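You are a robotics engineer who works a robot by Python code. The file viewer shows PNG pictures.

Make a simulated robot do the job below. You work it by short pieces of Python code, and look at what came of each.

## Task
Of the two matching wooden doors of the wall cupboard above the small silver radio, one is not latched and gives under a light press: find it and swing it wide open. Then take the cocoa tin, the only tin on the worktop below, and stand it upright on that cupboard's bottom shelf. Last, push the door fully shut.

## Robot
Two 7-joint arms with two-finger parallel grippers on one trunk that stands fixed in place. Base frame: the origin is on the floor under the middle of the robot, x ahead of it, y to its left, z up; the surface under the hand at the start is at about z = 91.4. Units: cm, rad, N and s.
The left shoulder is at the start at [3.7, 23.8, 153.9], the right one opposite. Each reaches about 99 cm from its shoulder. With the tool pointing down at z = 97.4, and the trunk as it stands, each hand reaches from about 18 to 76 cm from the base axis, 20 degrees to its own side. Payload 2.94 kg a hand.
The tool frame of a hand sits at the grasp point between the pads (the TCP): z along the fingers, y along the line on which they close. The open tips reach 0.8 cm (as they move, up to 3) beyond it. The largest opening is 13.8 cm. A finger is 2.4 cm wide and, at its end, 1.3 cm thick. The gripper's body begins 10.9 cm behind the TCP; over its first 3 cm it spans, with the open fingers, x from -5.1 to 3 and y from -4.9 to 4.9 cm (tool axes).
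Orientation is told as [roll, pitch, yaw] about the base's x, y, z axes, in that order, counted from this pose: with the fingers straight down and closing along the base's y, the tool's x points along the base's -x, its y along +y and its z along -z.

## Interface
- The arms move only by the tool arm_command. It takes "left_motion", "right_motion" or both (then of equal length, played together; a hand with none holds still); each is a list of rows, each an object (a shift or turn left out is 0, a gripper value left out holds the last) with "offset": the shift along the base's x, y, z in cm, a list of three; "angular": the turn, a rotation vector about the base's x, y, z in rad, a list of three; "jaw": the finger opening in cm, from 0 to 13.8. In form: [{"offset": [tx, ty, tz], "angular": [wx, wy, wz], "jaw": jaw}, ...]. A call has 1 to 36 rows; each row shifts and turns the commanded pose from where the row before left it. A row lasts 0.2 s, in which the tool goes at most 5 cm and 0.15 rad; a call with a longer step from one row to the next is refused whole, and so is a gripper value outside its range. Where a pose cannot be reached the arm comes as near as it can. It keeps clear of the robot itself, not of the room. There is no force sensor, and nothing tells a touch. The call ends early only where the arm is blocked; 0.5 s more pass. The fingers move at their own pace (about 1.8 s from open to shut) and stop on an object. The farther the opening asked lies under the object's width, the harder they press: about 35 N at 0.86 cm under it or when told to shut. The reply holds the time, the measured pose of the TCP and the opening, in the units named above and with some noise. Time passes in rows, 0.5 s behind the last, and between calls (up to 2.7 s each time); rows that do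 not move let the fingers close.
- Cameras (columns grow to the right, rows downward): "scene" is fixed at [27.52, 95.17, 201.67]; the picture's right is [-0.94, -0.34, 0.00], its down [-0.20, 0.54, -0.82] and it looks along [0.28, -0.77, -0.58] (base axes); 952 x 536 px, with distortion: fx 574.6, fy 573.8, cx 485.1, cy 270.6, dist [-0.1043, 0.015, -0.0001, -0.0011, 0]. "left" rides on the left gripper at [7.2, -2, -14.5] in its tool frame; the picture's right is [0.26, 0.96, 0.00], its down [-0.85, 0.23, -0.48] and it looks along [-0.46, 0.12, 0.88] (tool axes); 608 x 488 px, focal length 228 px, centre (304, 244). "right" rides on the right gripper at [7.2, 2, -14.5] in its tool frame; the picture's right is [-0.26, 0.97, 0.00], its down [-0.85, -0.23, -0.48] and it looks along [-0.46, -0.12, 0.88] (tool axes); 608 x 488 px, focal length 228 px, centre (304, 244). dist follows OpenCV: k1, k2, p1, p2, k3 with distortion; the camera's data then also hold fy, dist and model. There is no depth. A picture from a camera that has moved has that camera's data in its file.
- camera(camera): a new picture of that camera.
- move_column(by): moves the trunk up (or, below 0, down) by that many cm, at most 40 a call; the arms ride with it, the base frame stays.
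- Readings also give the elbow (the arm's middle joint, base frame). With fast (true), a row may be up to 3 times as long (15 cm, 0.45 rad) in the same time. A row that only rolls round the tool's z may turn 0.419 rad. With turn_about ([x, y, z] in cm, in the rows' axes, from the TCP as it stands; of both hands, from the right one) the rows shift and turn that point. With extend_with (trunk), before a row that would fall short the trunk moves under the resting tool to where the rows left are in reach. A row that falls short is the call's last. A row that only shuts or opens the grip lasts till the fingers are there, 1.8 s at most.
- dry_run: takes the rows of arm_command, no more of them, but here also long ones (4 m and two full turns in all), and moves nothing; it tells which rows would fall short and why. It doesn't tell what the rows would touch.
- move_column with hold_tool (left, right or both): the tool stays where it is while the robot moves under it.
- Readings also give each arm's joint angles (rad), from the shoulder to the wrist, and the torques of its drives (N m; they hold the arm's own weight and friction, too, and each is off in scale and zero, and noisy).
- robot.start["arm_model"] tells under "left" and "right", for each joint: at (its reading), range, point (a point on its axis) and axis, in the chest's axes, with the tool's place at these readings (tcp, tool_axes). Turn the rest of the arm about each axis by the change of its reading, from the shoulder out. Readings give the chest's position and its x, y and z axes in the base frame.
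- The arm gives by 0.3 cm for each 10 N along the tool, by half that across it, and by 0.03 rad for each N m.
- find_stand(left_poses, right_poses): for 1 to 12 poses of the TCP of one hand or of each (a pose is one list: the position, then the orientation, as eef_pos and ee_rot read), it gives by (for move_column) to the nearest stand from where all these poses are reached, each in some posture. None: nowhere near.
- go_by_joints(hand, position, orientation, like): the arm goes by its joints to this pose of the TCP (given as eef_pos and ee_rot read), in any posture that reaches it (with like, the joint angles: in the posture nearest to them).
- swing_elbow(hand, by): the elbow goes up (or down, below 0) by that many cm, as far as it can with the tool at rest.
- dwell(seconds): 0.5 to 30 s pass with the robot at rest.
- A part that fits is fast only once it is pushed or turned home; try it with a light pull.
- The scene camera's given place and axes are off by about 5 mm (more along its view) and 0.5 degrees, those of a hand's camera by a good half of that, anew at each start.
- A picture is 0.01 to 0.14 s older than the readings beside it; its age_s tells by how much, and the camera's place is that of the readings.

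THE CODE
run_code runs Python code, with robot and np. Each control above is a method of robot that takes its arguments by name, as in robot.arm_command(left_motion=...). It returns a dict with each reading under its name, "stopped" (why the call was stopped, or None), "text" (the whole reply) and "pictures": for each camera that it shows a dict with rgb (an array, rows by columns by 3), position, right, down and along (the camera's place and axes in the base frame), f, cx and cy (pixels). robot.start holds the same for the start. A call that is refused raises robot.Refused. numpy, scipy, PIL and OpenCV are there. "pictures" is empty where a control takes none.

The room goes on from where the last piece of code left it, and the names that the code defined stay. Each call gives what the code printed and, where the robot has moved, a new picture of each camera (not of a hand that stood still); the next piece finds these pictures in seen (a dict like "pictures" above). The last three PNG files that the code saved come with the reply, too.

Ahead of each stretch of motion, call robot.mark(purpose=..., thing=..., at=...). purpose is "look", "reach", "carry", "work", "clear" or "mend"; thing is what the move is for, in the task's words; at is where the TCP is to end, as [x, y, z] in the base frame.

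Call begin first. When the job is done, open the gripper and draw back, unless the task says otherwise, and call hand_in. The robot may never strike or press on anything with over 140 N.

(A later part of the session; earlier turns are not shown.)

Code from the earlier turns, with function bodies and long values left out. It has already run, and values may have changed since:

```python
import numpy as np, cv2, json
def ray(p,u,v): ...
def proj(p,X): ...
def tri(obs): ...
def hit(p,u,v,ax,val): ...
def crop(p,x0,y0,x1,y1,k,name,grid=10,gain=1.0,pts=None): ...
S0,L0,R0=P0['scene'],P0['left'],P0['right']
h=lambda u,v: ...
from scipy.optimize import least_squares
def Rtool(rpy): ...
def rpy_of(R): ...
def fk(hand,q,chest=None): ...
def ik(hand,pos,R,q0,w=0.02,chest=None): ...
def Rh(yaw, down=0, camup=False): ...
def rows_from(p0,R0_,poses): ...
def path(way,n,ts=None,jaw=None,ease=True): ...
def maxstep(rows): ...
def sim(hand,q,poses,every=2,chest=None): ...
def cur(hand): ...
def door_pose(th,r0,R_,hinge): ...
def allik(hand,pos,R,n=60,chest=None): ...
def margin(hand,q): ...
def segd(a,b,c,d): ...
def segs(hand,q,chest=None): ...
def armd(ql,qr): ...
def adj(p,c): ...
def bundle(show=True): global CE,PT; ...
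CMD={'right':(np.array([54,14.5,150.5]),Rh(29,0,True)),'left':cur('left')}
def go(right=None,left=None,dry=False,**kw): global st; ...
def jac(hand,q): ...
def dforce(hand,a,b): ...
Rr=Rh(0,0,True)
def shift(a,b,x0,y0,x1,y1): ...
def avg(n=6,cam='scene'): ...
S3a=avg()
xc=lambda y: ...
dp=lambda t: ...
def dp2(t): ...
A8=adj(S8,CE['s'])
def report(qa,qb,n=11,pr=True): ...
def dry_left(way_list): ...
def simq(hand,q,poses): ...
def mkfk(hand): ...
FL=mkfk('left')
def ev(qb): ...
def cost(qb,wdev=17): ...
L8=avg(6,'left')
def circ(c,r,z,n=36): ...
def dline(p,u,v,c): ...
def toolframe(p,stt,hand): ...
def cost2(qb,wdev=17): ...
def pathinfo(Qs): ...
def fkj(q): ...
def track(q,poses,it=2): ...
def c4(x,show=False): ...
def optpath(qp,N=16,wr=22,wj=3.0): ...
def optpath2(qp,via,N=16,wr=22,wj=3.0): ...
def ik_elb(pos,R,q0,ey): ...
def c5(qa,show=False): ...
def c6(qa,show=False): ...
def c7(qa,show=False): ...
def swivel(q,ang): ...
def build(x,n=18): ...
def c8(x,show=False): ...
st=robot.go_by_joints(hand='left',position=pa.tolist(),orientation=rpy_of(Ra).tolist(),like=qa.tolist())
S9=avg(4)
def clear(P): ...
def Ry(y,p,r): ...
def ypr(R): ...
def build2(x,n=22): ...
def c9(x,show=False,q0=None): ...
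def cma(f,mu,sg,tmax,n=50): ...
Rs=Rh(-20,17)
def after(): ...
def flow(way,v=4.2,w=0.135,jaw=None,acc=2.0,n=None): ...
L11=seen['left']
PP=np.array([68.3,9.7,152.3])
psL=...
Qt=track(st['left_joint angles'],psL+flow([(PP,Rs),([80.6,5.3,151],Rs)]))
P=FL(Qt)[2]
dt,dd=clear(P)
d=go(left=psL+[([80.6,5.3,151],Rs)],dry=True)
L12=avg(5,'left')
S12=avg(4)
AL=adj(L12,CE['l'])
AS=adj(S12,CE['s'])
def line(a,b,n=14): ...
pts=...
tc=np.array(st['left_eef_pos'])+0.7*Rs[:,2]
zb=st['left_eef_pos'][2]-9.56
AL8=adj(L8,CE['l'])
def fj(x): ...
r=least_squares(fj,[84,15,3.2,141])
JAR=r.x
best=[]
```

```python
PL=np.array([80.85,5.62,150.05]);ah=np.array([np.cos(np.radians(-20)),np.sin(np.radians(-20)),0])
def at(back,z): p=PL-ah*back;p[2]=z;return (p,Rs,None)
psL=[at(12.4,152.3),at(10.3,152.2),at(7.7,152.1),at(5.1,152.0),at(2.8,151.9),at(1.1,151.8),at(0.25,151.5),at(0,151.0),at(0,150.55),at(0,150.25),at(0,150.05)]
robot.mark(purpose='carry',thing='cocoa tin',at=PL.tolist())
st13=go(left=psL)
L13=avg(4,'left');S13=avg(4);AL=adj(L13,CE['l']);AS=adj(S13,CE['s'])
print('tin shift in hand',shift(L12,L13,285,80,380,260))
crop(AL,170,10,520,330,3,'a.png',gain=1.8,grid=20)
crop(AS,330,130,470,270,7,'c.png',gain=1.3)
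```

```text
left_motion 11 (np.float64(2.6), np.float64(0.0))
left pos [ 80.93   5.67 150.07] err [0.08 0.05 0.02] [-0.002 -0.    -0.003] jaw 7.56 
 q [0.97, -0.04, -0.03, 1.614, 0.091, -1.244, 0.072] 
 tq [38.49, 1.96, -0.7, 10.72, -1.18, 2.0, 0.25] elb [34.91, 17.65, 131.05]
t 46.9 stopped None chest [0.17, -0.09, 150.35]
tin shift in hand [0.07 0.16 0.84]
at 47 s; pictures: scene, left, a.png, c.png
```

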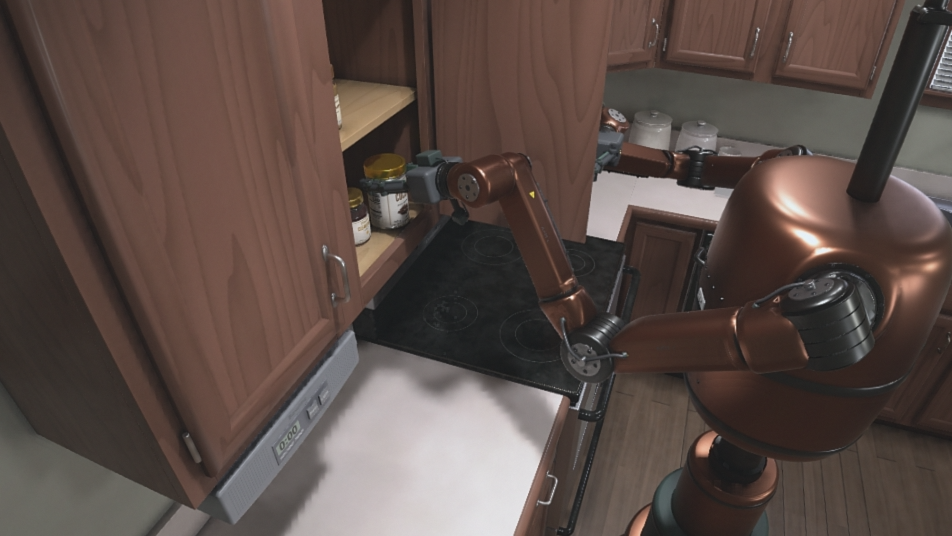

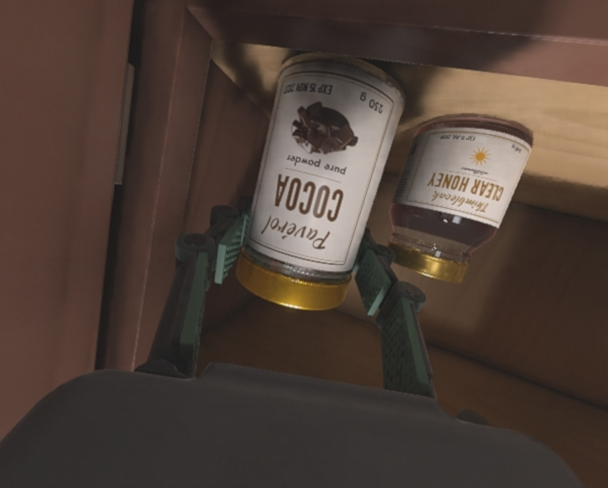

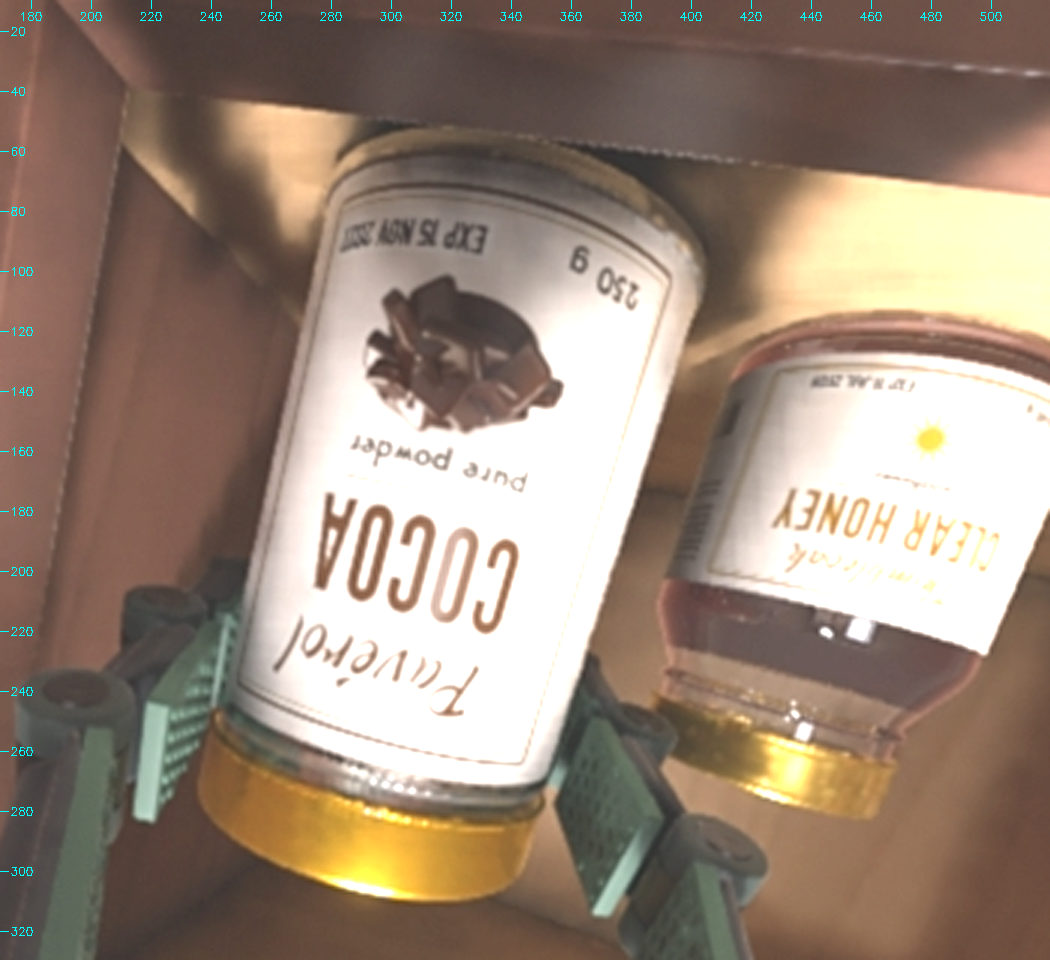

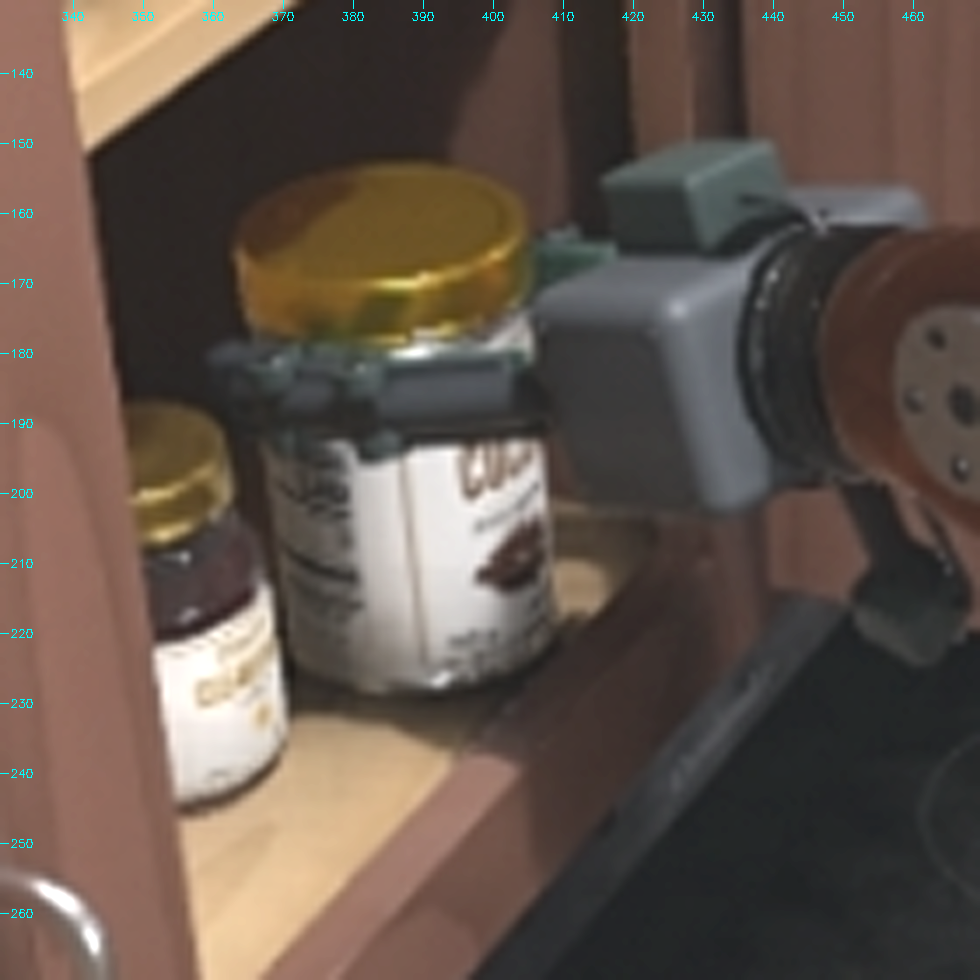

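```python
for zz in (139.4,139.7,140,140.3,140.6):
    print(zz,'scene',hit(A8,368,193.3,2,zz)[:2],hit(A8,405,200,2,zz)[:2],'left',hit(AL,211,59,2,zz)[:2],hit(AL,268,115.5,2,zz)[:2])
AL12=adj(L12,CE['l'])
print('sun',tri([(AL,479.7,155.7),(AL12,393.3,156.5),(A8,367,231.7)]))
print('rail',hit(AL,440,27,0,74.6),hit(AL,440,65.5,0,76.5),hit(AL,213,40,0,76.5))
def fj2(x):
    c=x[:2];r=x[2];z=x[3];rb=x[4];e=[]
    for p,pts,wt in ((A8,[(356,246.2),(360,245.5),(364,243.8)],1),(AL12,[(394,135.8),(405,137.8),(415,141)],.4),(AL,[(440,116.5),(470,113),(500,116)],.6)):
        for u,v in pts:
            o,d=ray(p,u,v);X=o+d*(z-o[2])/d[2];e.append(wt*(np.linalg.norm(X[:2]-c)-rb))
    for p,u,v in ((AL8,152,293),(AL8,142.3,303.7),(A8,368.6,217),(A8,370.3,232),(AL12,424,157),(AL12,411,197),(AL,412,136),(AL,391,202),(AL,499,228),(AL,519,180)): e.append(dline(p,u,v,c)-r)
    return np.array(e)/0.1
r=least_squares(fj2,[84,15,3.2,141,3]);print(r.x.round(2),r.fun.round(1))
print('lid edges',dline(AL,386.5,245,r.x[:2]),dline(AL,468,265,r.x[:2]))
```

```text
139.4 scene [92.63 -5.22] [83.21 -5.32] left [81.42 -4.31] [90.88 -4.02]
139.7 scene [92.32 -4.73] [82.95 -4.83] left [80.83 -3.79] [89.94 -3.51]
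140 scene [92.   -4.25] [82.68 -4.35] left [80.24 -3.28] [89.   -3.01]
140.3 scene [91.69 -3.76] [82.41 -3.86] left [79.65 -2.77] [88.05 -2.51]
140.6 scene [91.38 -3.28] [82.14 -3.38] left [79.07 -2.25] [87.11 -2.01]
sun (array([ 81.27,  14.33, 142.58]), [0.13, 0.12, 0.25])
rail [ 74.6    9.83 141.08] [ 76.5   10.37 141.03] [ 7.6500e+01 -7.0000e-02  1.4107e+02]
[ 84.5   14.33   3.45 139.91   2.15] [-3.  -1.3  0.8 -0.6 -0.4  1.   2.4  1.4  1.8 -0.6 -1.2 -1.1 -1.4  1.1
  1.8  0.3 -0.2  0.8  0.6]
lid edges 2.7327559217791997 2.7689181827535183
at 47 s; pictures: none, as the robot has not moved
```

```python
robot.mark(purpose='carry',thing='cocoa tin',at=[80.85,5.62,149.3])
st14=go(left=[at(0,149.75),at(0,149.5),at(0,149.3)])
L14=avg(3,'left');S14=avg(3)
print('tin in hand',shift(L13,L14,285,80,380,260),'tin in scene',shift(S13,S14,366,152,404,178),'hand in scene',shift(S13,S14,410,150,450,200),dforce('left',st13,st14))
crop(adj(L14,CE['l']),200,10,520,170,4,'a.png',gain=2.2,grid=20)
crop(S14,345,180,435,260,10,'c.png',gain=1.5)
```

```text
left_motion 3 (np.float64(0.3), np.float64(0.0))
left pos [ 80.84   5.55 149.7 ] err [-0.01 -0.07  0.4 ] [ 0.    -0.003 -0.002] jaw 7.56 
 q [0.96, -0.042, -0.033, 1.618, 0.087, -1.234, 0.07] 
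 tq [33.66, 0.31, -1.3, 8.05, -0.29, 0.51, 0.32] elb [34.61, 17.67, 130.39]
t 47.7 stopped None chest [0.14, -0.07, 150.36]
tin in hand [ 0.   -0.01  1.  ] tin in scene [0.18 1.79 0.99] hand in scene [0.66 2.25 1.  ] [-2.1 -1.1 -6.7]
at 48 s; pictures: scene, left, a.png, c.png
```

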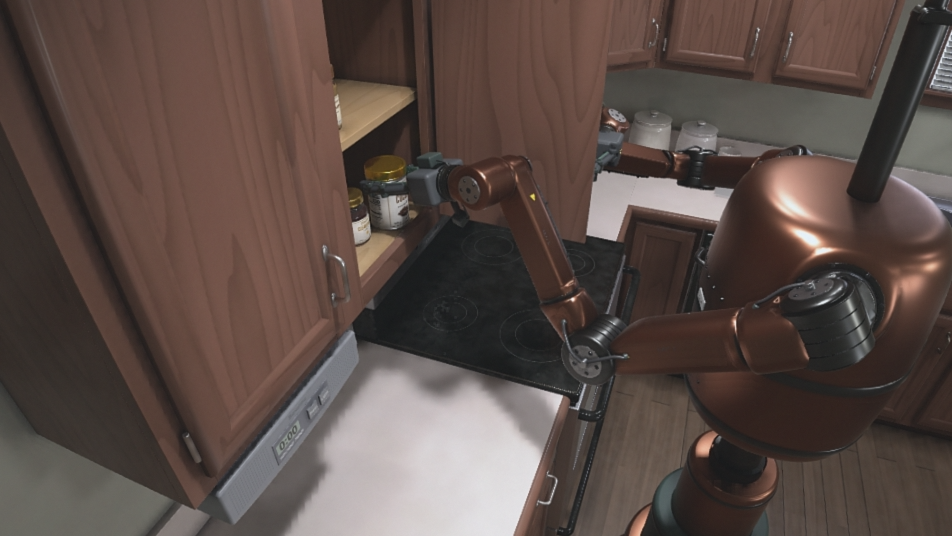

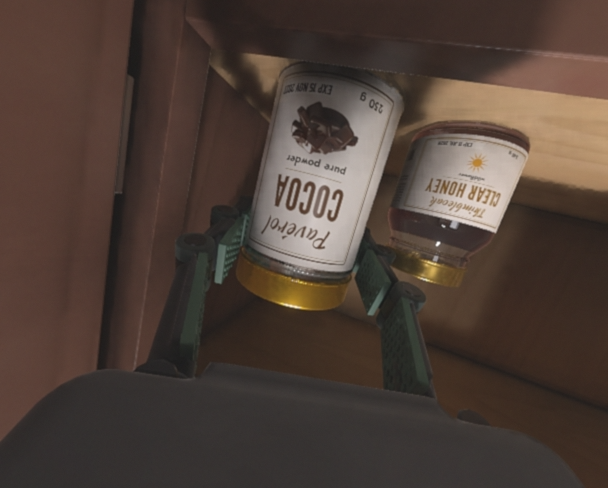

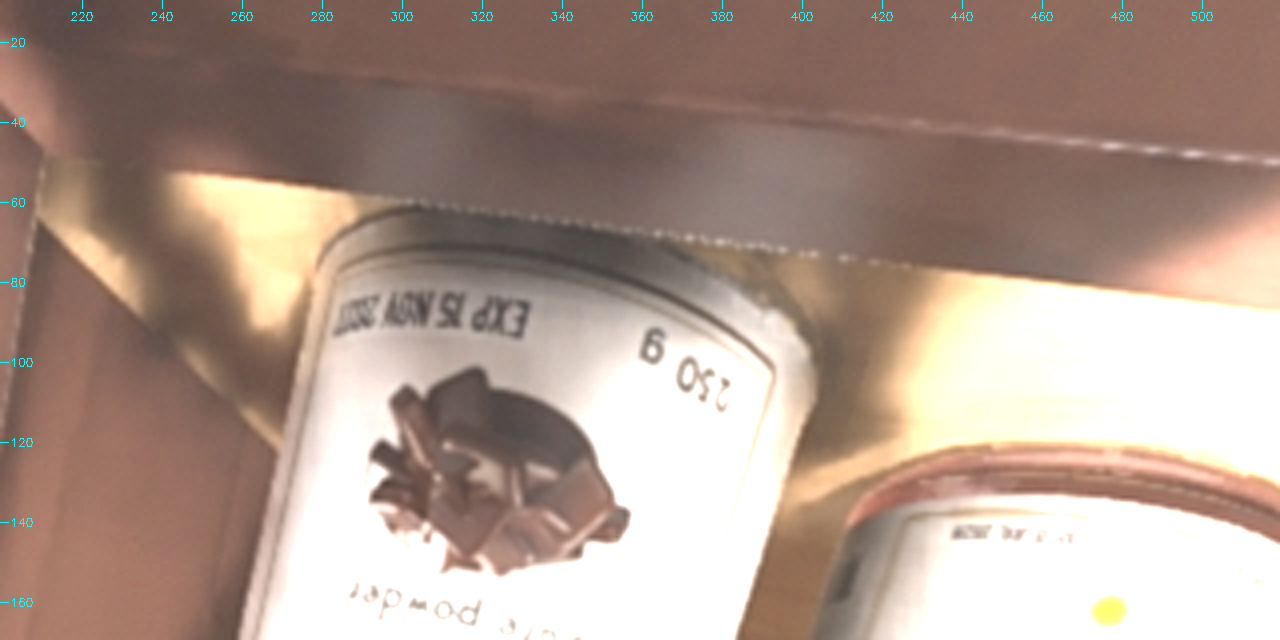

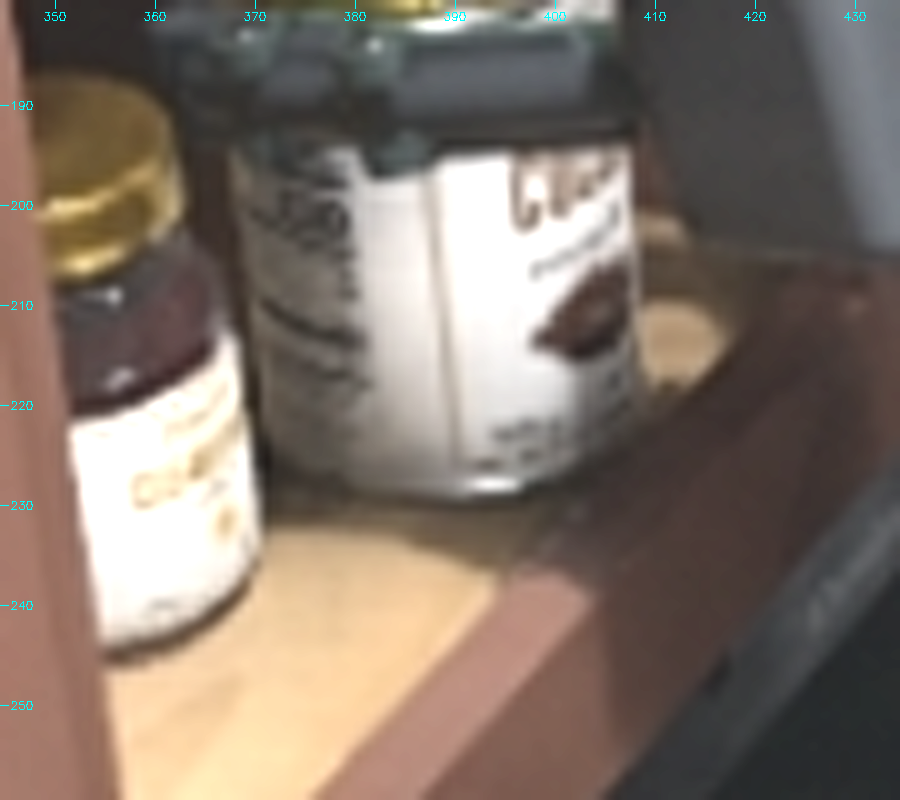

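```python
REST=np.array([59,27,119.]);Rrest=Rh(-30,17)
w=[at(0,149.6)[:2],at(6,149.9)[:2],at(11,149.8)[:2],([66.5,12.5,145],Rh(-21,17)),([62,19.5,131],Rh(-26,17)),(REST,Rrest)]
psL=[(at(0,149.6)[0],Rs,8.8),(at(0,149.6)[0],Rs,8.8)]+[at(0.6,149.65),at(2.0,149.7),at(4.0,149.8),at(6.6,149.9),at(9.6,149.8)]
tail=[([69.0,10.2,148.8],Rh(-20,17)),([66.9,11.9,146.0],Rh(-21,17)),([65.3,13.9,142.5],Rh(-22,17)),([64,16,138.8],Rh(-23,17)),([62.8,18.2,135],Rh(-24.5,17)),([61.7,20.4,131.2],Rh(-26,17)),([60.7,22.6,127.4],Rh(-27.3,17)),([59.8,24.7,123.6],Rh(-28.6,17)),([59.25,26.3,120.5],Rh(-29.6,17)),(REST,Rrest)]
psL+=tail
d=go(left=psL,dry=True)
if 'every row' in d['text']:
    robot.mark(purpose='clear',thing='cocoa tin',at=REST.tolist())
    st15=go(left=psL)
    S15=avg(4);AS=adj(S15,CE['s'])
    print('tin',shift(S14,S15,366,154,404,178),'jar',shift(S9,S15,350,186,368,246))
    crop(AS,330,130,470,270,7,'c.png',gain=1.3,pts=np.r_[circ((81.5,5.35),3.88,140.15,24),circ((81.5,5.35),4.05,153.05,24)])
```

```text
left_motion 17 (np.float64(4.55), np.float64(0.026))
every row is in reach
left_motion 17 (np.float64(4.55), np.float64(0.026))
left pos [ 59.08  26.87 118.86] err [ 0.08 -0.13 -0.14] [-0.005  0.     0.004] jaw 8.81 
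 q [0.01, 0.127, 0.19, 2.129, 0.848, -1.065, -0.592] 
 tq [16.88, 3.05, 0.05, 11.32, -0.14, 1.06, 0.2] elb [5.45, 30.04, 113.51]
t 52.4 stopped None chest [0.13, -0.06, 150.4]
tin [0.44 0.2  0.92] jar [-0.05  0.03  0.98]
at 52 s; pictures: scene, left, c.png
```

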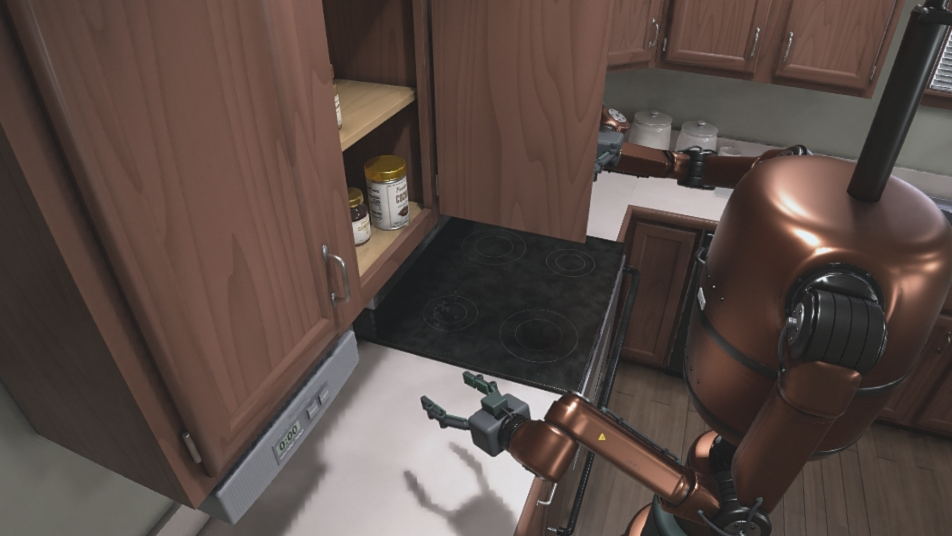

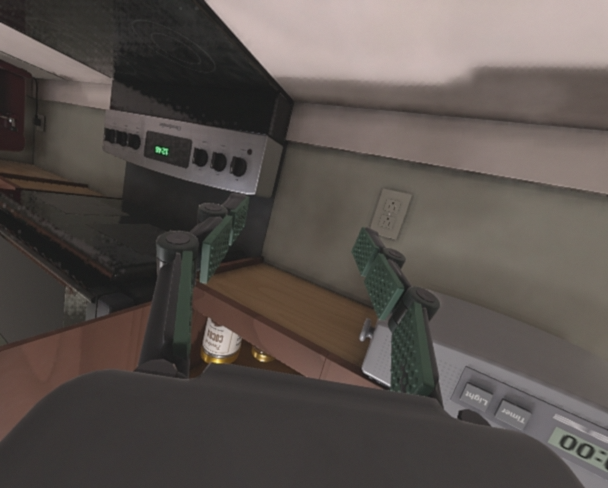

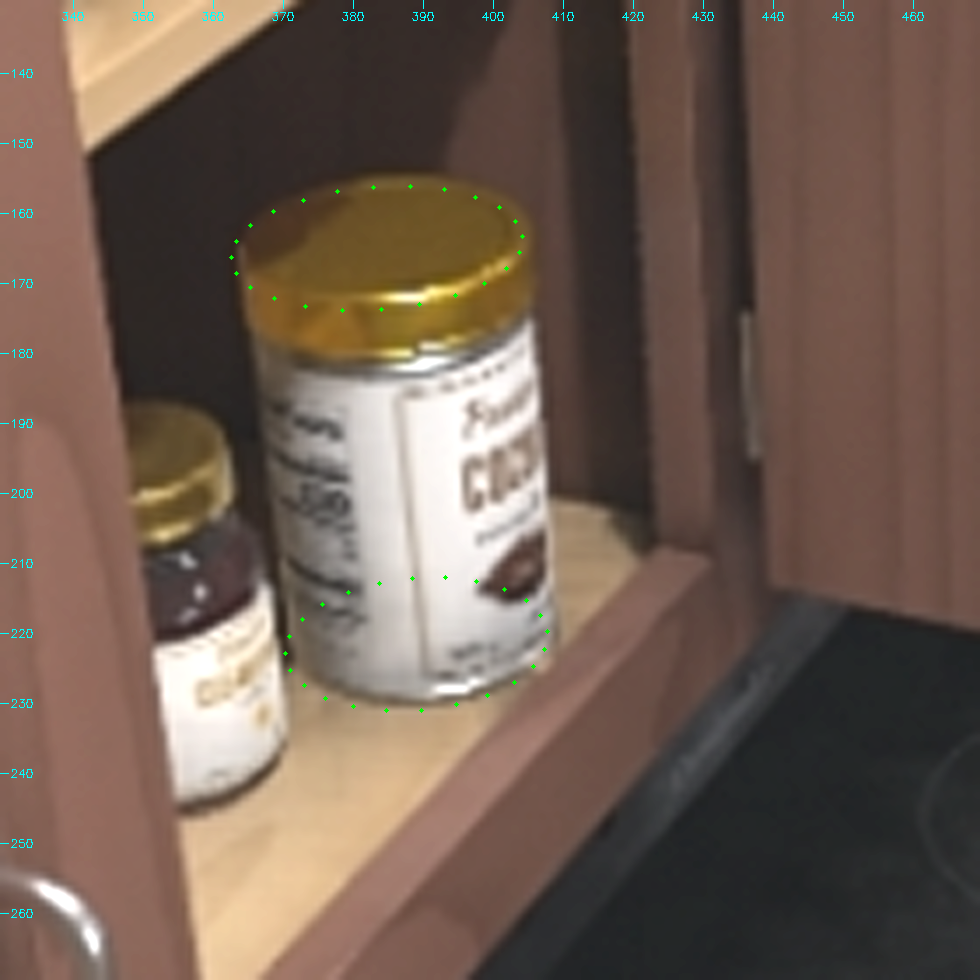

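```python
ths=[88.3,85,80.5,75.5,70.5,65.5,60,54,48,42,36,30,24,18,12.5,8,4.5,2.3,1.2]
psR=[dp2(t) for t in ths]
psR+=[(dp2(1.2)[0],dp2(1.2)[1],2.4),([68.9,26.9,151.6],Rh(0.5,0,True)),([69.45,26.9,151.6],Rr),([69.75,26.9,151.6],Rr),([69.95,26.9,151.6],Rr)]
q=sim('right',st['right_joint angles'],[(np.array(a[0],float),a[1]) for a in psR],3)
print(armd(np.array(st['left_joint angles']),q))
d=go(right=psR,dry=True)
if 'every row' in d['text']:
    robot.mark(purpose='work',thing='right door of the wall cupboard (push shut)',at=[69.95,26.9,151.6])
    st16=go(right=psR)
    S16=avg(4)
    for nm,bx in {'Rfoot':(361,200,374,214),'grain':(345,20,400,120),'Lh':(316,238,350,275)}.items(): print(nm,shift(S3a,S16,*bx))
```

```text
0 [ 45.  -6. 152.] [ 0.59  1.   -0.45  2.   -0.69  0.78 -1.1 ] elb [ 22. -54. 136.] wr [ 44. -31. 152.] 0.0
3 [ 44.   1. 152.] [ 0.76  1.09 -0.7   2.18 -0.95  0.29 -0.8 ] elb [ 24. -54. 141.] wr [ 38. -24. 152.] 0.0
6 [ 46.   9. 152.] [ 1.45  1.09 -1.56  2.34 -0.58 -0.58 -1.02] elb [ 33. -48. 156.] wr [ 33. -14. 152.] 0.0
9 [ 51.  16. 152.] [ 1.64  0.69 -1.65  2.25 -0.23 -1.17 -1.17] elb [ 40. -34. 158.] wr [ 32.  -1. 152.] 0.0
12 [ 57.  23. 152.] [ 1.72  0.37 -1.61  1.92 -0.   -1.46 -1.2 ] elb [ 41. -22. 158.] wr [ 34.  12. 152.] 0.0
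15 [ 65.  26. 152.] [ 1.76  0.12 -1.6   1.49  0.15 -1.53 -1.23] elb [ 40. -13. 157.] wr [ 39.  22. 152.] 0.0
18 [ 68.  27. 152.] [ 1.78  0.01 -1.61  1.25  0.22 -1.52 -1.24] elb [ 38.  -9. 156.] wr [ 43.  26. 152.] 0.0
21 [ 69.  27. 152.] [ 1.79 -0.02 -1.61  1.18  0.23 -1.49 -1.25] elb [ 38.  -8. 156.] wr [ 44.  27. 152.] 0.0
23 [ 70.  27. 152.] [ 1.78 -0.02 -1.61  1.16  0.23 -1.48 -1.25] elb [ 38.  -8. 155.] wr [ 44.  27. 152.] 0.0
(np.float64(28.5), 'hand', 'fore')
right_motion 24 (np.float64(3.06), np.float64(0.105))
every row is in reach
right_motion 24 (np.float64(3.06), np.float64(0.105))
right pos [ 69.42  26.87 151.55] err [-0.53 -0.03 -0.05] [-0.004  0.004  0.007] jaw 2.47 
 q [1.883, -0.009, -1.735, 1.203, 0.36, -1.459, -1.148] 
 tq [23.9, 14.81, 8.12, -5.95, -1.59, -0.2, -0.12] elb [37.25, -7.22, 158.78]
t 58.3 stopped None chest [-0.07, 0.05, 150.63]
Rfoot [0.02 0.03 1.  ]
grain [ 0.01 -0.28  0.99]
Lh [-0.02 -0.03  1.  ]
at 58 s; pictures: scene, right
```

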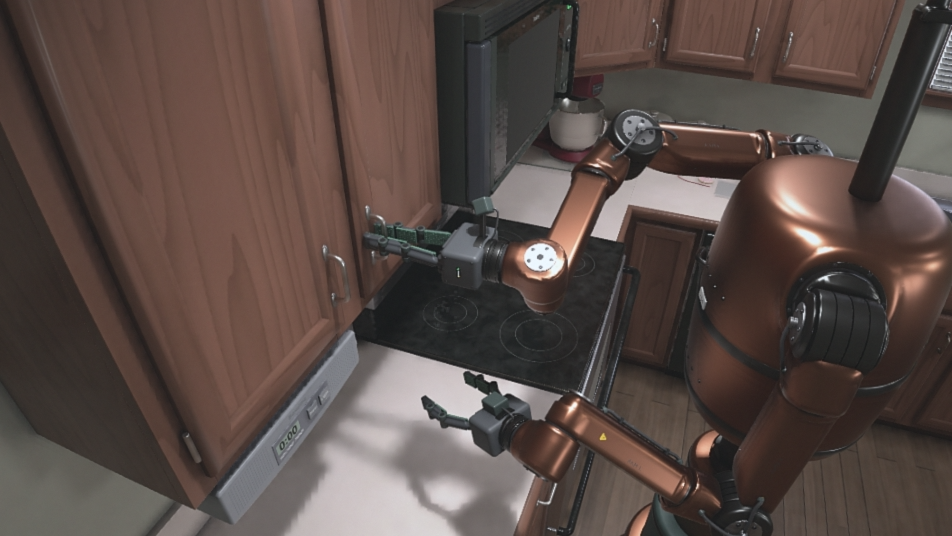

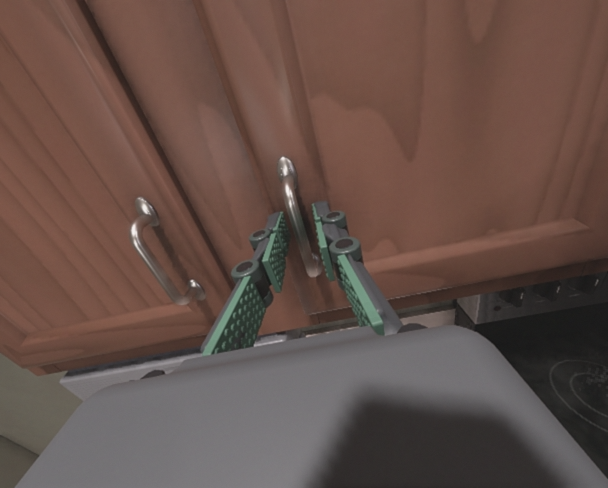

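```python
psR=[([69.1,26.9,151.6],Rr),([67.4,26.9,151.6],Rr),([65.2,26.9,151.6],Rr),([62.9,26.4,151.6],Rh(2,0,True),8.8),([60.7,25.5,151.6],Rh(5,0,True)),([58.8,24.5,151.6],Rh(8,0,True)),([57.6,23.8,151.6],Rh(10,0,True)),([57.2,23.5,151.6],Rh(11,0,True))]
d=go(right=psR,dry=True)
if 'every row' in d['text']:
    robot.mark(purpose='clear',thing='right door of the wall cupboard',at=[57.2,23.5,151.6])
    st17=go(right=psR)
    S17=avg(4)
    for nm,bx in {'Rfoot':(361,200,374,214),'Rbend':(374,210,388,222),'Lh':(316,238,350,275)}.items(): print(nm,shift(S0,S17,*bx))
```

```text
right_motion 8 (np.float64(2.38), np.float64(0.052))
every row is in reach
right_motion 8 (np.float64(2.38), np.float64(0.052))
right pos [ 57.31  23.54 151.57] err [ 0.11  0.04 -0.03] [0.    0.003 0.003] jaw 8.76 
 q [1.888, 0.211, -1.691, 1.822, 0.244, -1.682, -1.065] 
 tq [20.62, 10.54, 9.8, -1.74, -1.49, -0.49, -0.07] elb [39.09, -14.6, 162.26]
t 60.3 stopped None chest [0.03, 0.03, 150.53]
Rfoot [-0.19 -0.15  1.  ]
Rbend [-0.16 -0.06  1.  ]
Lh [-0.02 -0.05  1.  ]
at 60 s; pictures: scene, right
```

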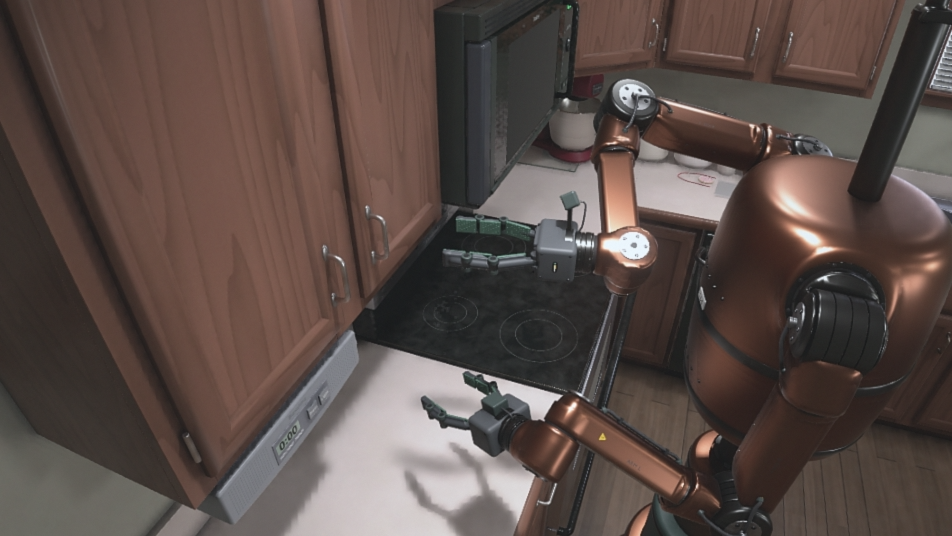

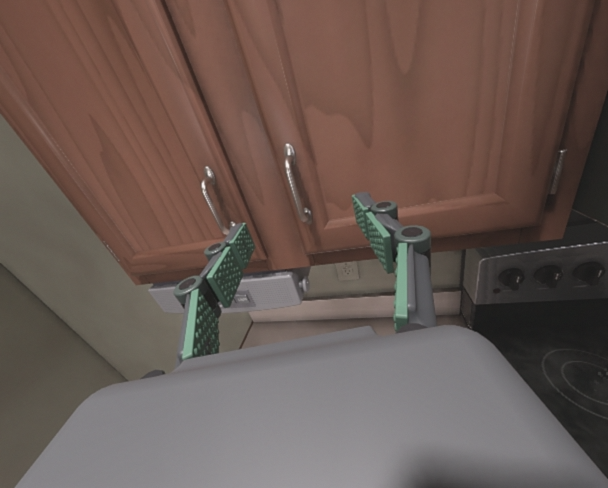

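Request:
hand_in()

```text
Handed in.
```

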